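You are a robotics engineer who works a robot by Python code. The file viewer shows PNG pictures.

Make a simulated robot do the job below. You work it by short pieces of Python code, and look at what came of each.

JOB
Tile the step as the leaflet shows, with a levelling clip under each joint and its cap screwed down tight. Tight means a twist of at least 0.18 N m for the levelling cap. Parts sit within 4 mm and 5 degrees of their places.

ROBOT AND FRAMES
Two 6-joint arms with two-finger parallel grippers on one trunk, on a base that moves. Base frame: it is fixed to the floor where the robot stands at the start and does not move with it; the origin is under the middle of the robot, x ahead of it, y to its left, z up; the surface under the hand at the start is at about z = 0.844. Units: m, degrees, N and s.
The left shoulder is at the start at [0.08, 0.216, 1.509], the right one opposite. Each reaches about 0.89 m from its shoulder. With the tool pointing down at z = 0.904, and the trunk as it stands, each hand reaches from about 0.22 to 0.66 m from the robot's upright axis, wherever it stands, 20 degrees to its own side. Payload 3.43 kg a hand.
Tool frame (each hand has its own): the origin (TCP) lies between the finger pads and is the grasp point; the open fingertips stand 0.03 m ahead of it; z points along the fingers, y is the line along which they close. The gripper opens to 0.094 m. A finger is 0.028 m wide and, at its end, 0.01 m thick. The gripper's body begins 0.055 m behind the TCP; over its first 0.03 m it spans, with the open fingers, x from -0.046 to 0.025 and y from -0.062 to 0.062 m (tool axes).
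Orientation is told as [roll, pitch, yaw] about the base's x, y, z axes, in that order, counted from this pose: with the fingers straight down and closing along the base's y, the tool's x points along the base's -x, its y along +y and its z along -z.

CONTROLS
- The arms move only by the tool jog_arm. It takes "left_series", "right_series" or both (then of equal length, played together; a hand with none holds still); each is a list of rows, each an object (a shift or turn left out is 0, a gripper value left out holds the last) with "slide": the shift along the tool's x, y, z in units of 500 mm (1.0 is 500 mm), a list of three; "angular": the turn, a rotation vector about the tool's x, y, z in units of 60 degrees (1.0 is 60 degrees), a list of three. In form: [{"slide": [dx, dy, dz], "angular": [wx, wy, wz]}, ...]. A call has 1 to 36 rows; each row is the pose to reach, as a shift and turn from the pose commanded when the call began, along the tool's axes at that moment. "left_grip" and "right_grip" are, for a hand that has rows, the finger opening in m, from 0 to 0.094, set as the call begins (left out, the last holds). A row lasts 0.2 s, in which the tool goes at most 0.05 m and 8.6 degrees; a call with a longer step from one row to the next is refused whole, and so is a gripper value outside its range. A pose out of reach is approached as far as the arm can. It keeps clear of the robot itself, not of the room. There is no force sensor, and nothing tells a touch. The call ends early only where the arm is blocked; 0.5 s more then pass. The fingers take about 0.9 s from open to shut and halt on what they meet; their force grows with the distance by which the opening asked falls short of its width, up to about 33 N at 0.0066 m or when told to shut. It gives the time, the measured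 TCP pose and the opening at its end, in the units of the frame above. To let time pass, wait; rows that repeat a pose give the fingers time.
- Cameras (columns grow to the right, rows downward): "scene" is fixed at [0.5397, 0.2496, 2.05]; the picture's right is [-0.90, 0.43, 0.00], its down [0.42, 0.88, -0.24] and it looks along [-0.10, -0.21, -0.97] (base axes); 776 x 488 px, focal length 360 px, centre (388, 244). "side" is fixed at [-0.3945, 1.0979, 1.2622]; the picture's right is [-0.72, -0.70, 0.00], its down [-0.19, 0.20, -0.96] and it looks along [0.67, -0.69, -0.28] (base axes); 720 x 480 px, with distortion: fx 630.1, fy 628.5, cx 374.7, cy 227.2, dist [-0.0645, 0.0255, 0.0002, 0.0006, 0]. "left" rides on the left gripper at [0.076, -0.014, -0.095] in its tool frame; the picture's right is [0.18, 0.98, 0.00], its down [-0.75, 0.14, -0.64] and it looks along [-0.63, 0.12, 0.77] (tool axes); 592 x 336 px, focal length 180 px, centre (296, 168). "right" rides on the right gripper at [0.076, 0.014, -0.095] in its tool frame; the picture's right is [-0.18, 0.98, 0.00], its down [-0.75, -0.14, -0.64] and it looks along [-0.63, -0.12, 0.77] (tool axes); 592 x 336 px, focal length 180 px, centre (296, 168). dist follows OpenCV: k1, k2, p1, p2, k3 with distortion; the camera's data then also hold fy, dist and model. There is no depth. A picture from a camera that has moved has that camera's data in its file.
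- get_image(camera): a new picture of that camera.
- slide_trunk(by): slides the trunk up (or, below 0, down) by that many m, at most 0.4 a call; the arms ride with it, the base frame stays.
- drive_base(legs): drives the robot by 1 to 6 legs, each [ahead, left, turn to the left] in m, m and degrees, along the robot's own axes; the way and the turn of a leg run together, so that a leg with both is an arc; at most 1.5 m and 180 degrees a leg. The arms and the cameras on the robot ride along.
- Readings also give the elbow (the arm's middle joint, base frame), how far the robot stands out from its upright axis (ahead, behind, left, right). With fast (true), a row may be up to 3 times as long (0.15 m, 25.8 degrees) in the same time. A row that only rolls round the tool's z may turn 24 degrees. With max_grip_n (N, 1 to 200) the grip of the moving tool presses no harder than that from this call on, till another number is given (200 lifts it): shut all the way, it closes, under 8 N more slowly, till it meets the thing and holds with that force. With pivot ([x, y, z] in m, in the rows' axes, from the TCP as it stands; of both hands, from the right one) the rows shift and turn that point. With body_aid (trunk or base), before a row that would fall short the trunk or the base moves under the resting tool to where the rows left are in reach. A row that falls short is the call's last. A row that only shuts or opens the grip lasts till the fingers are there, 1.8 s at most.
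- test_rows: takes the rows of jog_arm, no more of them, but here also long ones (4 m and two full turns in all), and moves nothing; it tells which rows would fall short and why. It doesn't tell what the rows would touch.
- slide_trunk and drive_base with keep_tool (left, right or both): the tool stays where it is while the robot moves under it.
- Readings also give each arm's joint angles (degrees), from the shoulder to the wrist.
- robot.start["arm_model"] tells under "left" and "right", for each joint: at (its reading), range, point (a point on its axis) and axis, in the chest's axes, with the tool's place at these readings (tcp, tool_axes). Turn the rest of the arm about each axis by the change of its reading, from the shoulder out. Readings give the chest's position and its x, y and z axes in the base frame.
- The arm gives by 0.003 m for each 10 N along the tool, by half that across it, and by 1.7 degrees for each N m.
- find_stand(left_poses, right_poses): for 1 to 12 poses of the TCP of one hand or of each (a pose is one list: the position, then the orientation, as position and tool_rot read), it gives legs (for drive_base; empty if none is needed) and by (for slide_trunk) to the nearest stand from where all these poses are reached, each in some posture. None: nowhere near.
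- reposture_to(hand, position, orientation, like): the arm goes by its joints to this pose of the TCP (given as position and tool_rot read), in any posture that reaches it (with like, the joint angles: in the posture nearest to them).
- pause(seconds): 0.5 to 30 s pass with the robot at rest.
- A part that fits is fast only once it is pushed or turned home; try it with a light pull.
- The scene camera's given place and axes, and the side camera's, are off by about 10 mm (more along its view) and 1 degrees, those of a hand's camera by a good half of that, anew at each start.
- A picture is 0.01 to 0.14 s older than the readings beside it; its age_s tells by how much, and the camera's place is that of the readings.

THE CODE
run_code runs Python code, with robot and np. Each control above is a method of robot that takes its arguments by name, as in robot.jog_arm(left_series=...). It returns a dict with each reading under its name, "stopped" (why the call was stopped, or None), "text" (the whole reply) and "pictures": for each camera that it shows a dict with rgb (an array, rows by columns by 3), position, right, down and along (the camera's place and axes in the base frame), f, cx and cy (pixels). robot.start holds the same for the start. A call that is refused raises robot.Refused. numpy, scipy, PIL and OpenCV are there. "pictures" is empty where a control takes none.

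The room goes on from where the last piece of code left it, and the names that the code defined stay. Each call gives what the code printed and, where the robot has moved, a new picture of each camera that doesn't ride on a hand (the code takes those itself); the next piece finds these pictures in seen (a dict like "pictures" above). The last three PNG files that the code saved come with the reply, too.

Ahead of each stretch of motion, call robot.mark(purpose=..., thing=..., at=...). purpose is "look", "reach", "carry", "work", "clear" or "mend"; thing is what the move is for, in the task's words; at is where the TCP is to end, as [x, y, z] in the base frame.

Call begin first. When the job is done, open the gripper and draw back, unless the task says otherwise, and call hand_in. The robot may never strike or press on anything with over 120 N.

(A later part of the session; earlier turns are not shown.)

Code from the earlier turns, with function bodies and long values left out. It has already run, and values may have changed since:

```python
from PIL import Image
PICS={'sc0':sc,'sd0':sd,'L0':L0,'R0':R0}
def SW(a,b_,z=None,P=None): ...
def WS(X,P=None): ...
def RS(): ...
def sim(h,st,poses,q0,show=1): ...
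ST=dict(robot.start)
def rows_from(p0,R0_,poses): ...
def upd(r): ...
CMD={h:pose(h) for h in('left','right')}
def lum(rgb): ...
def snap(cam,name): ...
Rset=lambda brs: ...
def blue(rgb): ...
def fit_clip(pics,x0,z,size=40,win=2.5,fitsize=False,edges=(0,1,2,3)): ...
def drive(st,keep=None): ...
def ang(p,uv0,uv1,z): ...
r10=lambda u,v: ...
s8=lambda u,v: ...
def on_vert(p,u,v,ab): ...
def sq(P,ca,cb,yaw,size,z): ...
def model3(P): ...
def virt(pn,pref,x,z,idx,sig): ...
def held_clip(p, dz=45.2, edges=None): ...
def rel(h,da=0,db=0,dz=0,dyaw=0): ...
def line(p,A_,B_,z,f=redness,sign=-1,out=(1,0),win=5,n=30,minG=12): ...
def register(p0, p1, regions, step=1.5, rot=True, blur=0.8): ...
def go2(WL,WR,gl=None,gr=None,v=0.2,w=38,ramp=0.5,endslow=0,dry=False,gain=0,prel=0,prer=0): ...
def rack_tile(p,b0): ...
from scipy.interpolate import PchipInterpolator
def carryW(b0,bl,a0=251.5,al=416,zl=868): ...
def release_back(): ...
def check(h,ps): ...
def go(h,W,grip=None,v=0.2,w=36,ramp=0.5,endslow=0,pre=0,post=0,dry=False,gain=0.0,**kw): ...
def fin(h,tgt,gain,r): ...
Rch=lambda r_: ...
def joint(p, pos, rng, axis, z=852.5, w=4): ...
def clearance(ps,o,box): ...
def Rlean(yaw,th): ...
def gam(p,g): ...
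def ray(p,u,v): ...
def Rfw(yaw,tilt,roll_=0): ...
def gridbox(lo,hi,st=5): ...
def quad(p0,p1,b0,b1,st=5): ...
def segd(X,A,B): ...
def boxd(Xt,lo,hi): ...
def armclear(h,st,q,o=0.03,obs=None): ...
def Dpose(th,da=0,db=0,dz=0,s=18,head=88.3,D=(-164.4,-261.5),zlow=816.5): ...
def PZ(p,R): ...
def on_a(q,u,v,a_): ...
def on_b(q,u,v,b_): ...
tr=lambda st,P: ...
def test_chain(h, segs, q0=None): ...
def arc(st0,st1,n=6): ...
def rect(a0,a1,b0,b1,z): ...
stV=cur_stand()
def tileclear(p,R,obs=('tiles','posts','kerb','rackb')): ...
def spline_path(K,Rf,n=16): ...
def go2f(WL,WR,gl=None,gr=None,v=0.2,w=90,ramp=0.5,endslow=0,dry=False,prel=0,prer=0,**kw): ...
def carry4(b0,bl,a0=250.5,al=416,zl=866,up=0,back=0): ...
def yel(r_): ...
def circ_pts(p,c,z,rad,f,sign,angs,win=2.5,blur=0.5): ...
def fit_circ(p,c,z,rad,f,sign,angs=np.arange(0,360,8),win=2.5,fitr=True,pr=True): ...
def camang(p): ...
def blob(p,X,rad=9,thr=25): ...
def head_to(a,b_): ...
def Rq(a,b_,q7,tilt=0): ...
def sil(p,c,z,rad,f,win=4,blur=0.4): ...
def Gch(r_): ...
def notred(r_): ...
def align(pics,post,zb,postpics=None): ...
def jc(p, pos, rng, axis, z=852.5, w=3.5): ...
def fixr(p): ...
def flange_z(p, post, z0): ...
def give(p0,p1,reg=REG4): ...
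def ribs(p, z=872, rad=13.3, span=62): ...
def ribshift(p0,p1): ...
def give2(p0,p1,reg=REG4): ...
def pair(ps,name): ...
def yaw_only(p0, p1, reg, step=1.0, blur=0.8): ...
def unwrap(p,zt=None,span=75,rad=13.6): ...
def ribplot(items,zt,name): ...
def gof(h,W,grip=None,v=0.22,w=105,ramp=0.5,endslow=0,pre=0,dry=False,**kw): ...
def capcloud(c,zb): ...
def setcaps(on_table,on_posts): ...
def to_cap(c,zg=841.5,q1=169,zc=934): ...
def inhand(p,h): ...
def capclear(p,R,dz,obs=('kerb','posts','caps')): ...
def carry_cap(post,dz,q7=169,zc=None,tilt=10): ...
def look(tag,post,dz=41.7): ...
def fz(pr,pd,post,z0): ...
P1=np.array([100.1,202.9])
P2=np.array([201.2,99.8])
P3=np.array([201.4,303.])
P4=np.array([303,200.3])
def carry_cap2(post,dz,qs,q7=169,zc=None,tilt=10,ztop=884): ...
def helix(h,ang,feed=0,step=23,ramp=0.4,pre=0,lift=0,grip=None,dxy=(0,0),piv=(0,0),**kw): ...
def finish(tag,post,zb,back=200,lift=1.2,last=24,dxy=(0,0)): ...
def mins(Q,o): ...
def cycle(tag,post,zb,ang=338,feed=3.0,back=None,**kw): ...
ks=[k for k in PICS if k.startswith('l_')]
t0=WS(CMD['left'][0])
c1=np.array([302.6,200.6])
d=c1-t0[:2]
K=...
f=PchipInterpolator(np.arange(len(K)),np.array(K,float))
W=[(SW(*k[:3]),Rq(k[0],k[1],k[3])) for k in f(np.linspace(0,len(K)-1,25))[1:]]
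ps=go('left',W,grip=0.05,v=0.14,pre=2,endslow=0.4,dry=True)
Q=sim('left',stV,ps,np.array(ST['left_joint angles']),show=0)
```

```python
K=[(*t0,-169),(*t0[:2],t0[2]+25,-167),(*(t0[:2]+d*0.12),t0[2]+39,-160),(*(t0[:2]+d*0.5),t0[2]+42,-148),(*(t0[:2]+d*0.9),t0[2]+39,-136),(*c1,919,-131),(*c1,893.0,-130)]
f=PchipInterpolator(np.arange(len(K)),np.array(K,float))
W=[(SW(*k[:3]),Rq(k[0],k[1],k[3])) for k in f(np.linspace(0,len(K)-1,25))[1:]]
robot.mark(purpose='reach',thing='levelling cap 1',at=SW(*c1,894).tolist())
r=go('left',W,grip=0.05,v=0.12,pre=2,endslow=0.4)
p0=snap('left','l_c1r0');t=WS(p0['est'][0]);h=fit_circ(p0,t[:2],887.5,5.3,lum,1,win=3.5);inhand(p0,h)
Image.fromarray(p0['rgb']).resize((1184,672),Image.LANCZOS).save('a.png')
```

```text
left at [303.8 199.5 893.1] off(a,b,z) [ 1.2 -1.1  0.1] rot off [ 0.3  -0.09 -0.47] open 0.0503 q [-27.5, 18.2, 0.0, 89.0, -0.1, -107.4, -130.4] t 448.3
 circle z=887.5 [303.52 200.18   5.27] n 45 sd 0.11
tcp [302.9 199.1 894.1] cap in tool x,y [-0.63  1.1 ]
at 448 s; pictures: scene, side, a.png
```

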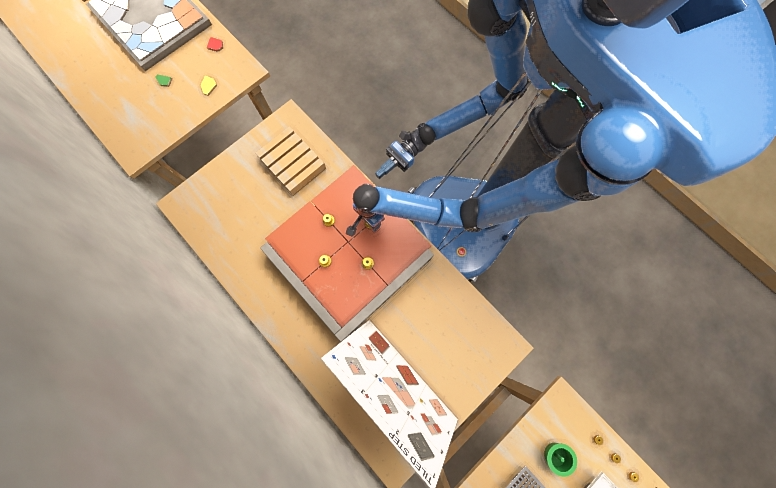

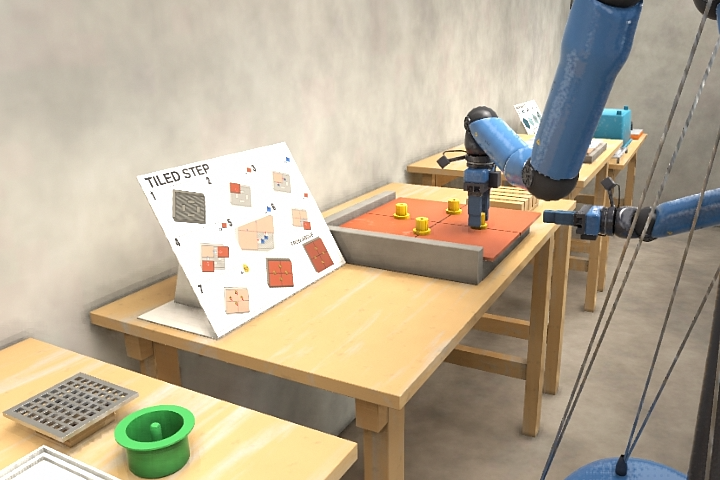

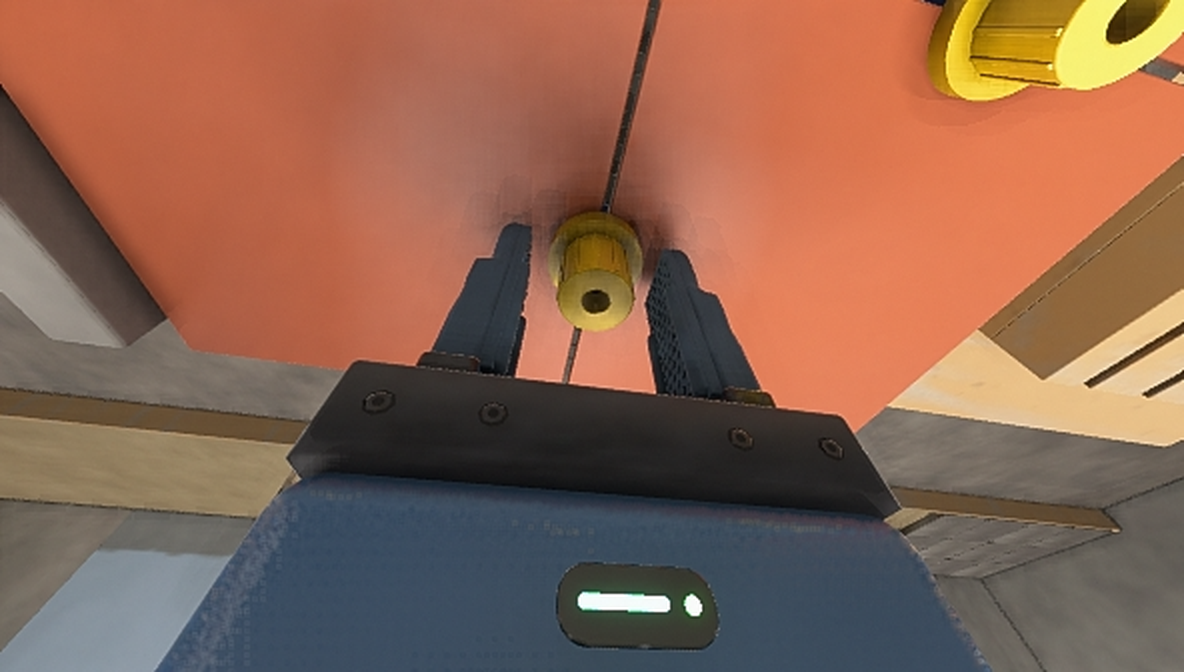

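```python
robot.mark(purpose='work',thing='levelling cap 1',at=SW(*c1,894).tolist())
r=helix('left',38,pre=4,grip=0.0,step=6,ramp=0.2,dxy=(0.2,0.5),max_grip_n=200)
p2,pr,pd,t=look('c1r1',P4,40);fz(pr,pd,P4,854.5)
ribplot([('before',p0),('tight',p2)],887.0,'b.png');pair([p0,p2],'c.png')
```

```text
left at [304.9 200.2 893.5] off(a,b,z) [ 2.1 -0.9  0.5] rot off [-0.2  -0.1   0.93] open 0.0262 q [-27.6, 18.0, 0.0, 89.3, 0.0, -107.1, -167.1] t 451.7
tcp [303.6 200.2 894. ] cap in tool x,y [-0.16  0.18]
flange right 854.65 side 854.82
at 452 s; pictures: scene, side, a.png, b.png, c.png
```

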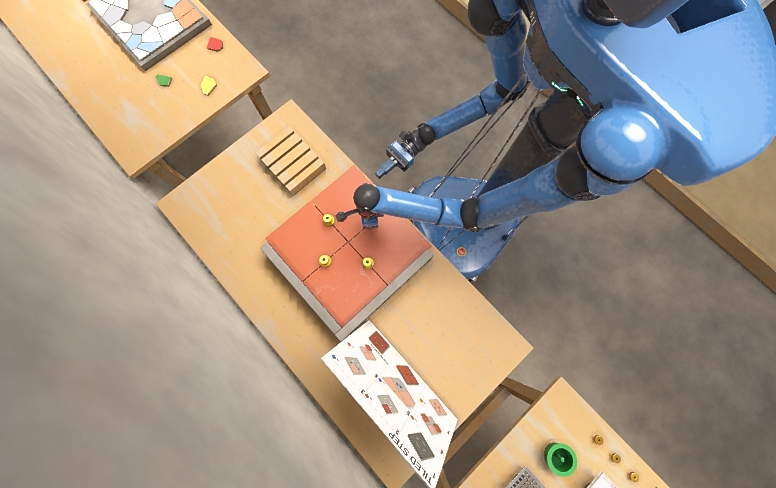

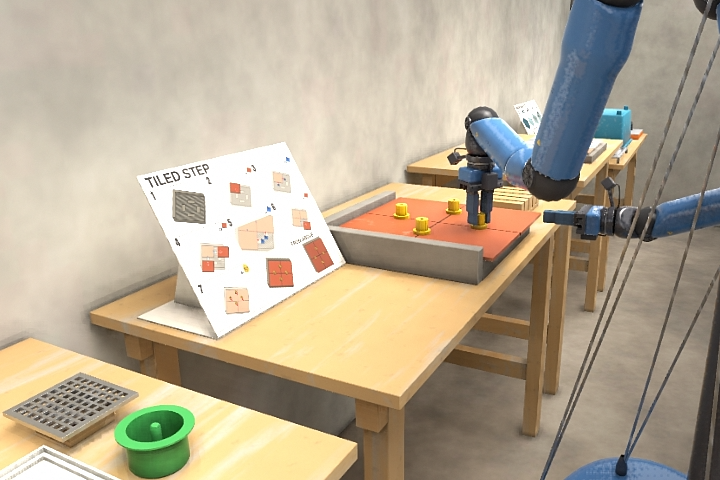

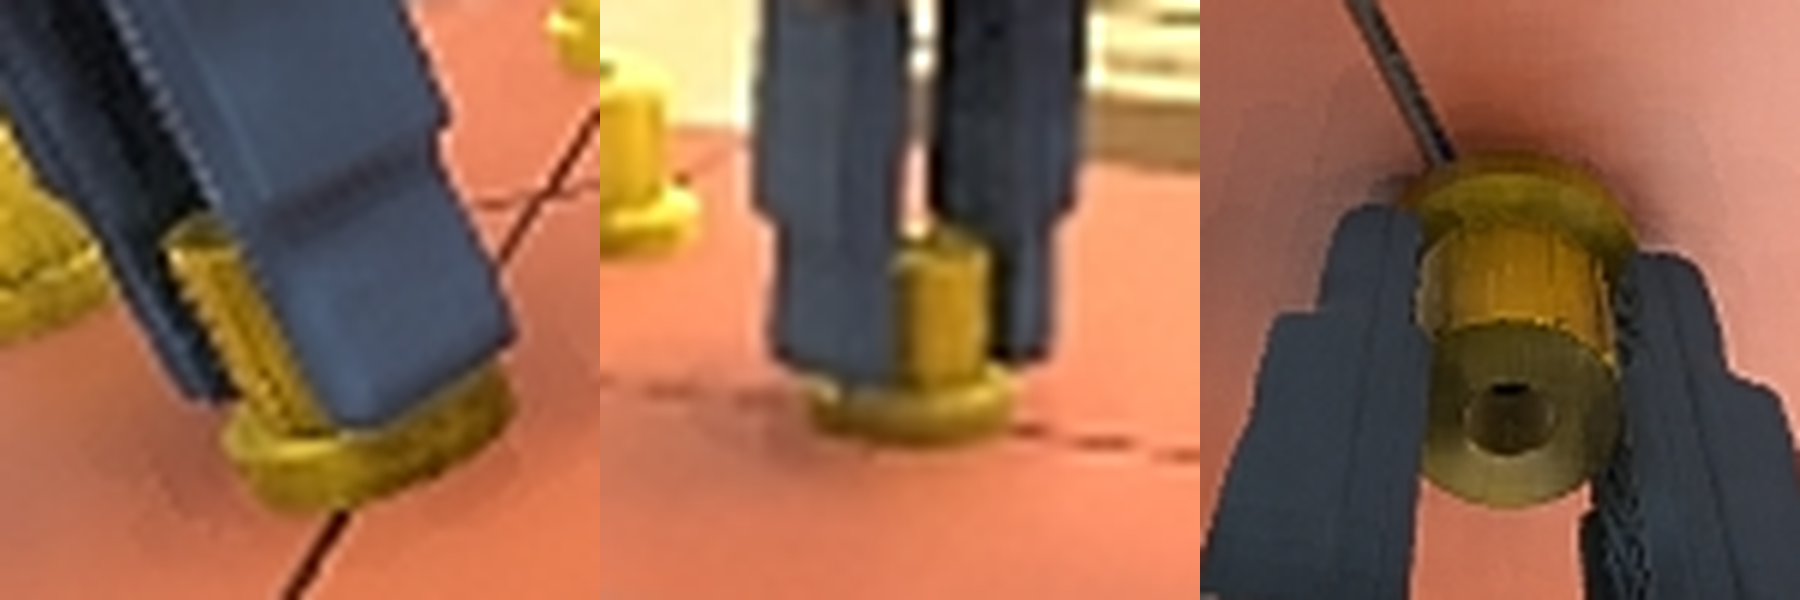

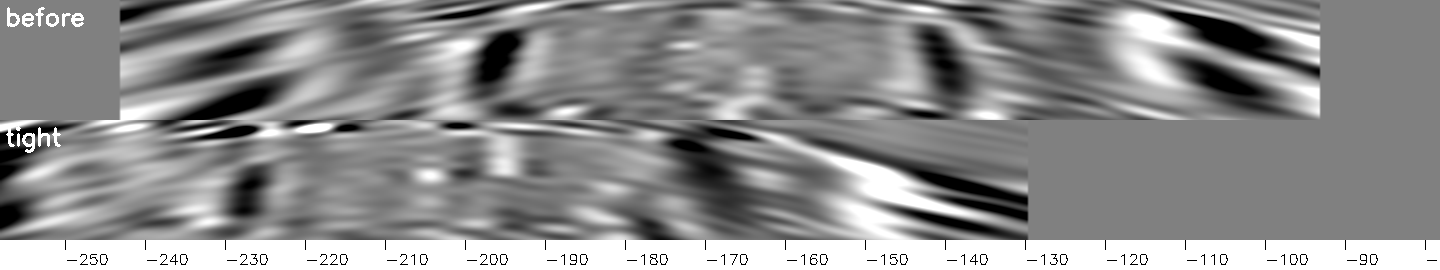

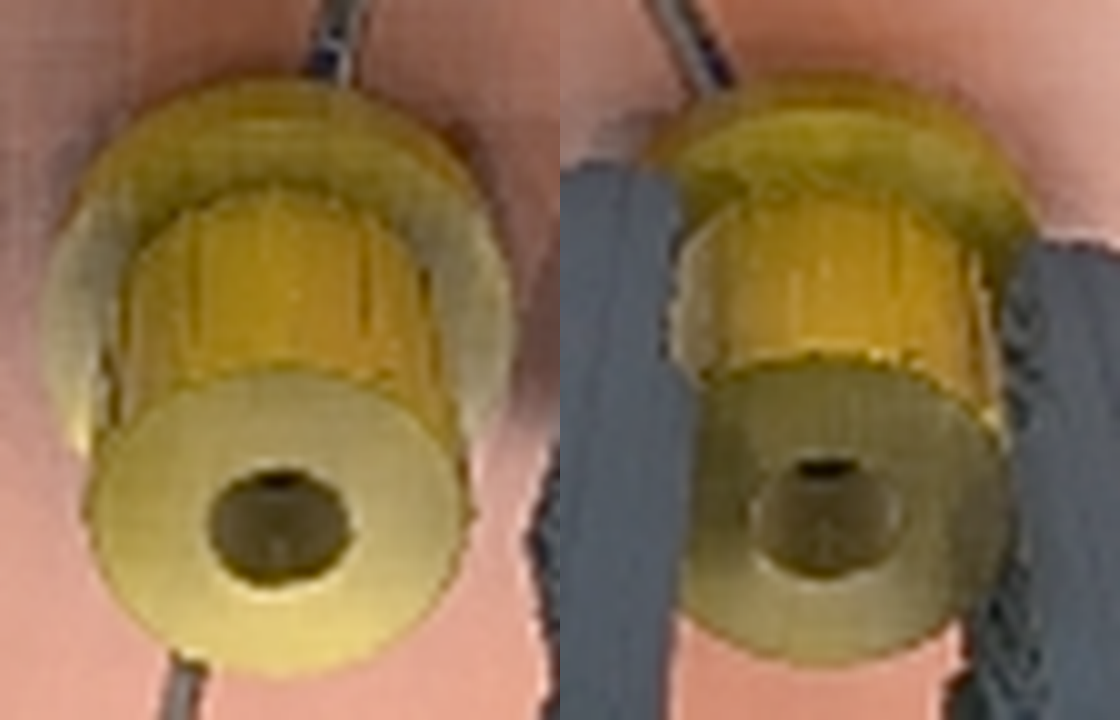

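```python
t0=WS(CMD['left'][0]);e=np.array([385.,95.]);d=e-t0[:2]
Rl=CMD['left'][1]
K=[(*t0,-168),(*t0[:2],t0[2]+28,-167),(*(t0[:2]+d*0.12),t0[2]+55,-163),(*(t0[:2]+d*0.5),t0[2]+78,-157),(*e,t0[2]+88,-150)]
f=PchipInterpolator(np.arange(len(K)),np.array(K,float))
WL=[(SW(*k[:3]),Rq(k[0],k[1],k[3])) for k in f(np.linspace(0,len(K)-1,17))[1:]]
ps=go('left',WL,v=0.15,pre=2,dry=True)
Q=sim('left',stV,ps,np.array(ST['left_joint angles']),show=3)
pR,RR=CMD['right'];WR=[(pR-RR[:,2]*0.045+np.array([0,0,0.02]),RR)]
psr=go('right',WR,v=0.05,dry=True);print(ST['right_joint angles'])
```

```text
11 rows left hand would fall short: row 6, 7, 8, 9, 10, 11 (row 6: joint 5 at its end (1 is at the shoulder); short by 0.029 m and 4.0 degrees; the last pose is in reach with the trunk moved by 0.1 m; with body_aid the robot looks for a place from which the rows are in reach)
0 [303. 201. 893.] [ -28.   18.   88.    0. -107. -168.] err 0.0 elb [0.21 0.15 1.04] wr [0.49 0.   1.1 ]
3 [303. 201. 915.] [ -28.   19.   91.    0. -110. -167.] err 0.0 elb [0.22 0.14 1.04] wr [0.49 0.   1.12]
4 [308. 194. 940.] [ -27.   19.   97.    0. -115. -164.] err 1.4 elb [0.21 0.15 1.04] wr [0.48 0.01 1.14]
5 [322. 176. 958.] [ -27.   15.  104.    0. -115. -161.] err 16.8 elb [0.19 0.16 1.03] wr [0.46 0.02 1.15]
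6 [338. 156. 968.] [ -27.   10.  112.    0. -115. -158.] err 27.5 elb [0.17 0.17 1.02] wr [0.43 0.04 1.16]
7 [355. 134. 975.] [ -27.    5.  118.    0. -115. -155.] err 34.7 elb [0.14 0.19 1.02] wr [0.4  0.06 1.16]
8 [372. 112. 979.] [ -26.    0.  124.    0. -115. -152.] err 39.2 elb [0.11 0.2  1.01] wr [0.37 0.07 1.16]
9 [383.  98. 981.] [ -26.   -3.  128.    0. -115. -150.] err 40.9 elb [0.1  0.21 1.01] wr [0.35 0.08 1.16]
10 [385.  95. 981.] [ -26.   -4.  128.    0. -115. -150.] err 41.1 elb [0.09 0.21 1.01] wr [0.35 0.09 1.16]
8 rows right hand would fall short: row 6, 7, 8 (row 6: the arm would meet the robot's body; short by 0.009 m and 0.0 degrees; no clear posture reaches the last pose from here; it does with the base 0.1 m ahead and 0.0 to the left; it does with the tool turned by [-1.0, 0.0, -15.0] degrees about the base axes; with body_aid the robot looks for a place from which the rows are in reach)
[5.3, -32.5, 0.0, 97.3, 128.9, -34.1, 44.8]
at 452 s; pictures: scene, side
```

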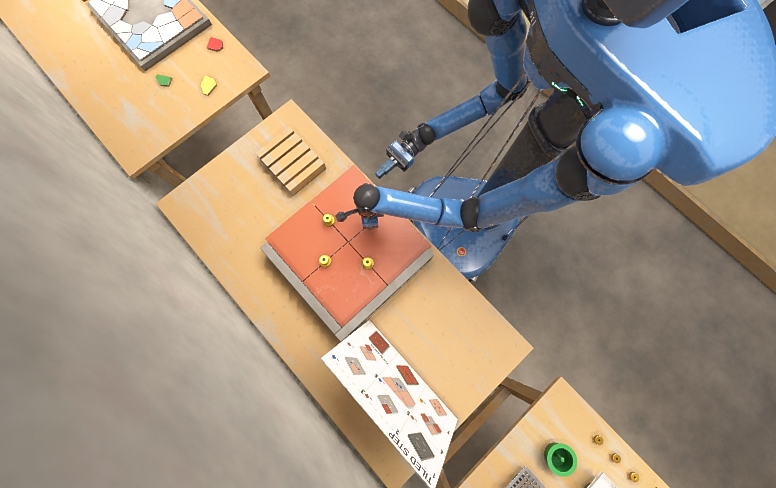

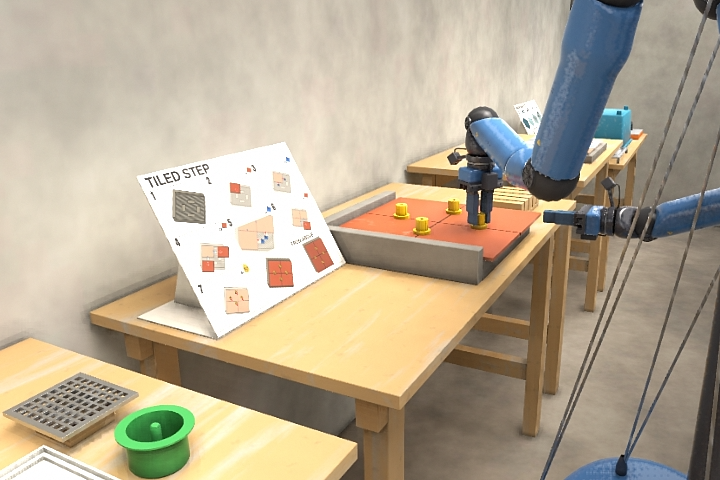

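```python
print(ST['trunk travel left (down, up)'])
pL,RL=CMD['left'];pR,RR=CMD['right']
robot.mark(purpose='clear',thing='tiled step',at=(pL+[0,0,0.17]).tolist())
WL=[(pL+np.array([0,0,0.034]),RL)];WR=[(pR-RR[:,2]*0.012+np.array([0,0,0.004]),RR)]
go2(WL,WR,v=0.1,prel=2,prer=2,dry=True)
t=robot.test_rows(left_series=rows_from(pL,RL,WL),right_series=rows_from(pR,RR,WR))['text'];assert t.startswith('every'),t
r=go2(WL,WR,gl=0.08,gr=0.08,v=0.1,prel=2,prer=2)
r=upd(robot.slide_trunk(by=0.135));print(r['text'])
```

```text
[-0.704, 0.136]
7 every row is in reach
left at [303.2 200.1 928.1] off(a,b,z) [ 0.4 -1.   1.1] rot off [-0.12 -0.16 -0.07] open 0.0795 q [-27.6, 19.2, 0.0, 93.8, -0.1, -112.9, -168.1] t 454.6
right at [474.5 305.8 875.5] off(a,b,z) [ 0.5 -0.2 -0.9] rot off [ 0.1 -0.  -0.1] open 0.08 q [8.4, -34.4, 0.0, 99.0, 125.3, -36.4, 47.7] t 454.6
time_s: 456.8
left_position: [0.4272, -0.0938, 1.0628]
left_tool_rot: [0.0, 0.2, 160.5]
left_opening: 0.0795
left_joint angles: [-27.6, 19.2, 0.0, 93.7, -0.1, -112.7, -168.1]
left_elbow: [0.1662, 0.0688, 1.18]
right_position: [0.2949, -0.2454, 1.0104]
right_tool_rot: [-2.9, 88.0, -166.3]
right_opening: 0.08
right_joint angles: [8.5, -34.3, 0.0, 98.9, 125.3, -36.6, 47.6]
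right_elbow: [-0.1656, -0.2455, 1.188]
trunk travel left (down, up): [-0.839, 0.001]
robot x, y, heading: [-0.0626, -0.0637, -4.0]
stands out: [0.592, 0.39, 0.334, 0.372]
chest position: [-0.0595, -0.0629, 1.5076]
chest axes: [[0.9976, -0.0692, -0.0003], [0.0692, 0.9976, 0.0001], [0.0002, -0.0001, 1.0]]
at 457 s; pictures: scene, side
```

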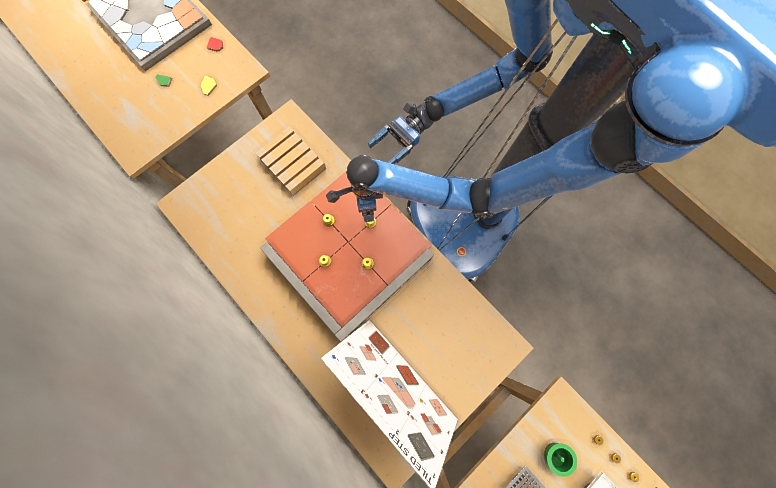

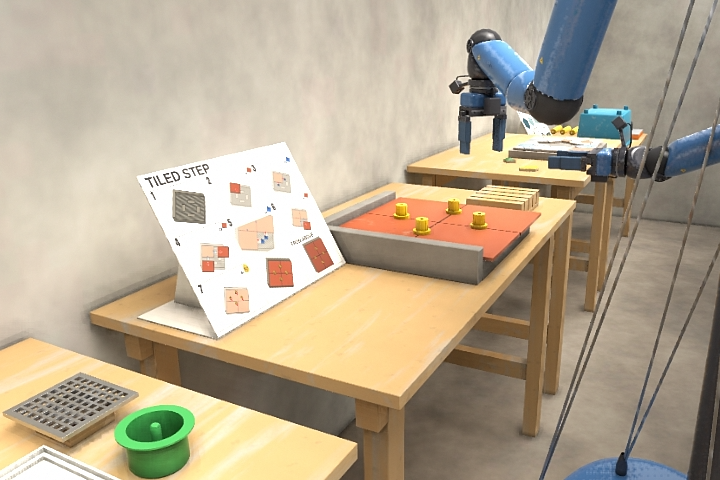

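```python
pl=snap('left','l_end');pr=snap('right','r_end');pd=snap('side','d_end');psn=snap('scene','s_end')
Image.fromarray(np.vstack([pl['rgb'],pr['rgb']])).resize((1184,1344),Image.LANCZOS).save('a.png')
Image.fromarray(pd['rgb']).crop((130,130,560,345)).resize((1720,860),Image.LANCZOS).save('b.png')
Image.fromarray(psn['rgb']).crop((250,150,450,350)).resize((1000,1000),Image.LANCZOS).save('c.png')
for P_,nm in((P1,'P1'),(P2,'P2'),(P3,'P3'),(P4,'P4')):
    try: print(nm,'side flange z %.2f'%flange_z(pd,P_,854.7));fit_circ(pl,P_,887.5,5.3,lum,1,win=3.5)
    except Exception as e: print(nm,e)
```

```text
P1 side flange z 855.70
 circle z=887.5 [100.2  203.21   3.78] n 27 sd 0.48
P2 side flange z 855.44
 circle z=887.5 [201.55  97.97   5.14] n 45 sd 0.12
P3 side flange z 855.27
 circle z=887.5 [202.62 305.72   5.72] n 29 sd 0.60
P4 side flange z 855.49
 circle z=887.5 [303.5  198.7    5.03] n 45 sd 0.15
at 457 s; pictures: a.png, b.png, c.png
```

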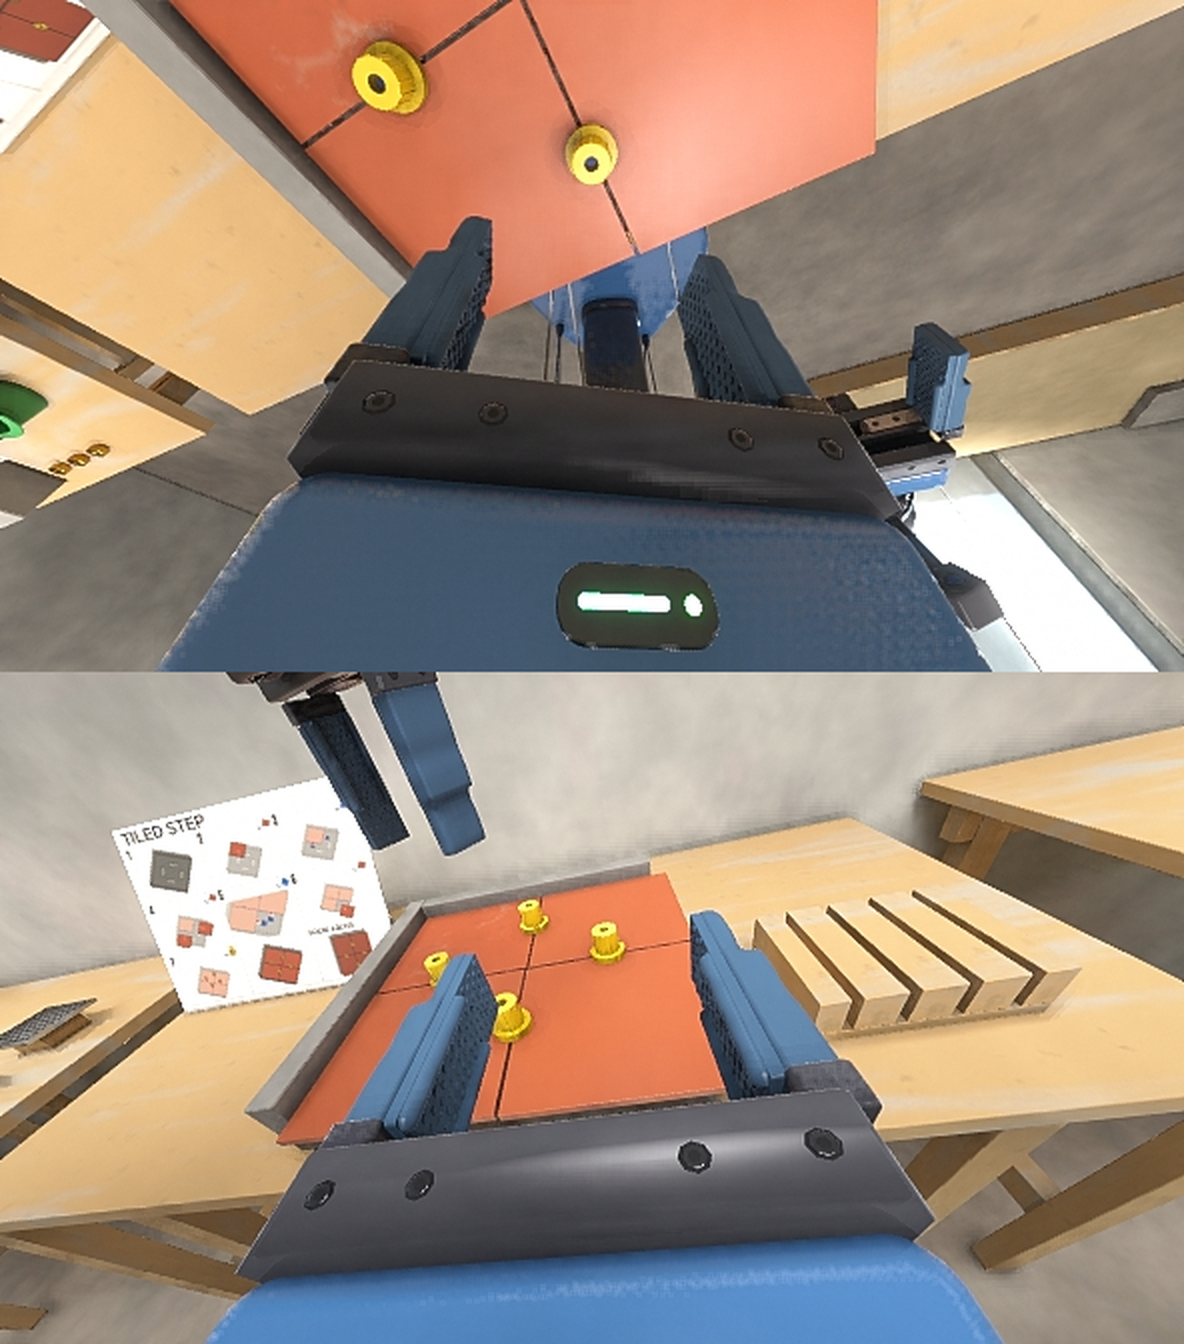

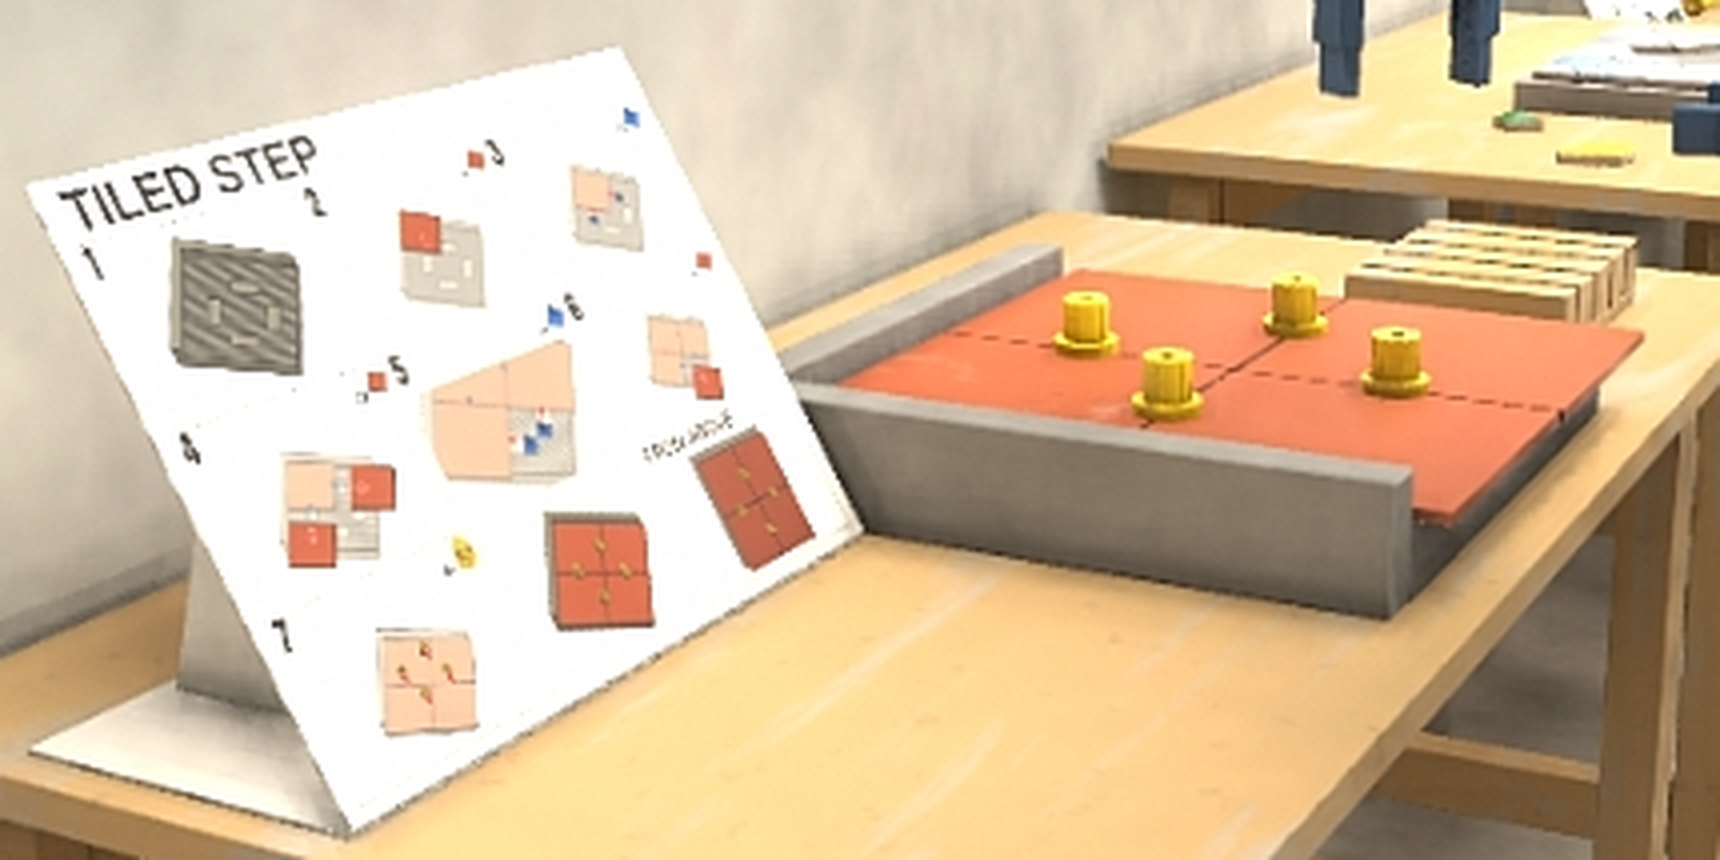

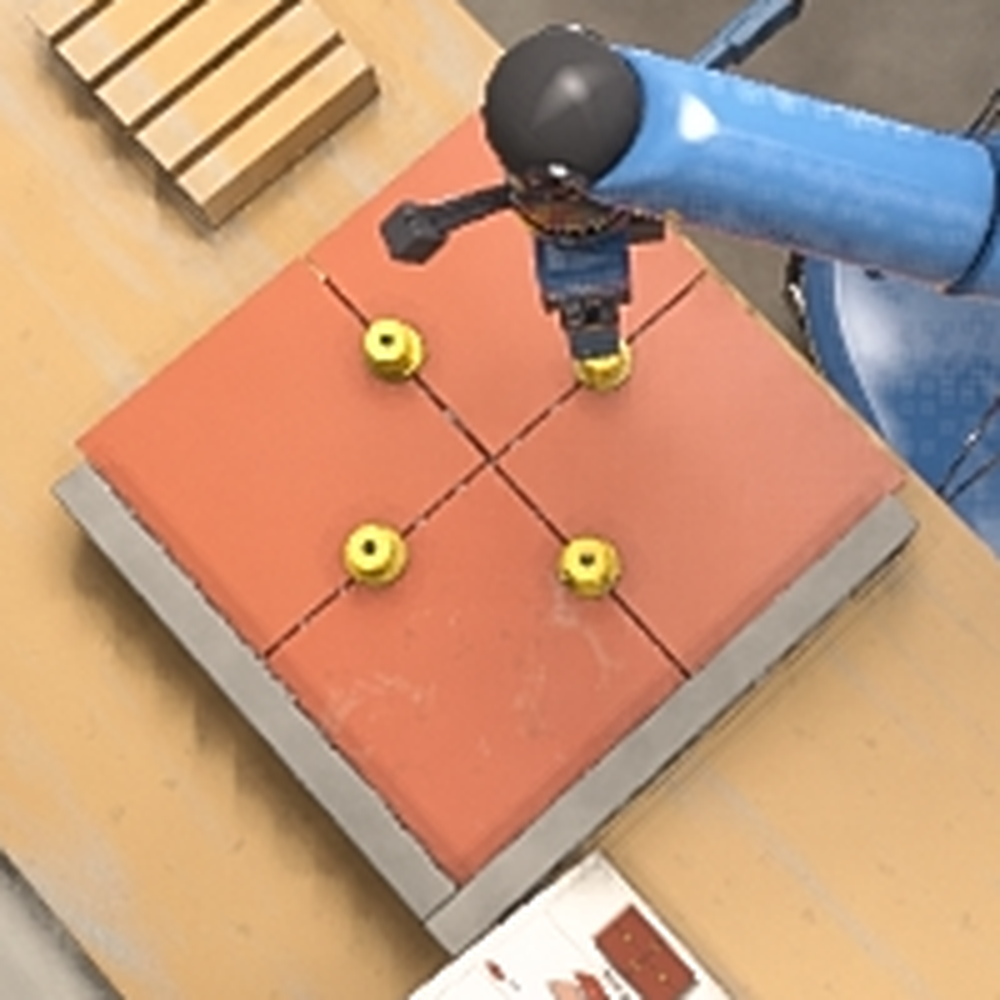

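```python
for nm,p in (('scene',psn),):
    for rng in ((10,70),(130,190),(215,270),(335,385)):
        for ax,pos in (('a',201.5),('b',201.5)):
            try: jc(p,pos,rng,ax,w=6)
            except Exception as e: print(e)
print('left cam')
for rng in ((10,65),(135,190)): jc(pl,201.3,rng,'a')
for rng in ((215,270),(335,385)): jc(pl,199.5,rng,'b')
for P_ in (P1,P2,P3):
    try: fit_circ(psn,P_,887.5,15,yel,-1,win=4)
    except Exception as e: print(e)
```

```text
joint a at 200.30 (width 4.33) over (10, 70)
  joint b at 202.56 (width 4.73) over (10, 70)
  joint a at 200.31 (width 4.58) over (130, 190)
  joint b at 202.60 (width 4.75) over (130, 190)
  joint a at 201.45 (width 5.19) over (215, 270)
  joint b at 200.90 (width 4.60) over (215, 270)
  joint a at 201.33 (width 4.79) over (335, 385)
  joint b at 201.08 (width 4.75) over (335, 385)
left cam
  joint a at 201.53 (width 3.49) over (10, 65)
  joint a at 201.29 (width 3.39) over (135, 190)
  joint b at 198.44 (width 3.31) over (215, 270)
  joint b at 198.79 (width 3.99) over (335, 385)
 circle z=887.5 [100.89 202.5   16.52] n 26 sd 0.53
 circle z=887.5 [199.34  99.5   16.97] n 28 sd 0.51
 circle z=887.5 [200.87 301.89  17.37] n 34 sd 0.62
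at 457 s; pictures: none, as the robot has not moved
```

Request:
hand_in()

```text
Handed in.
```

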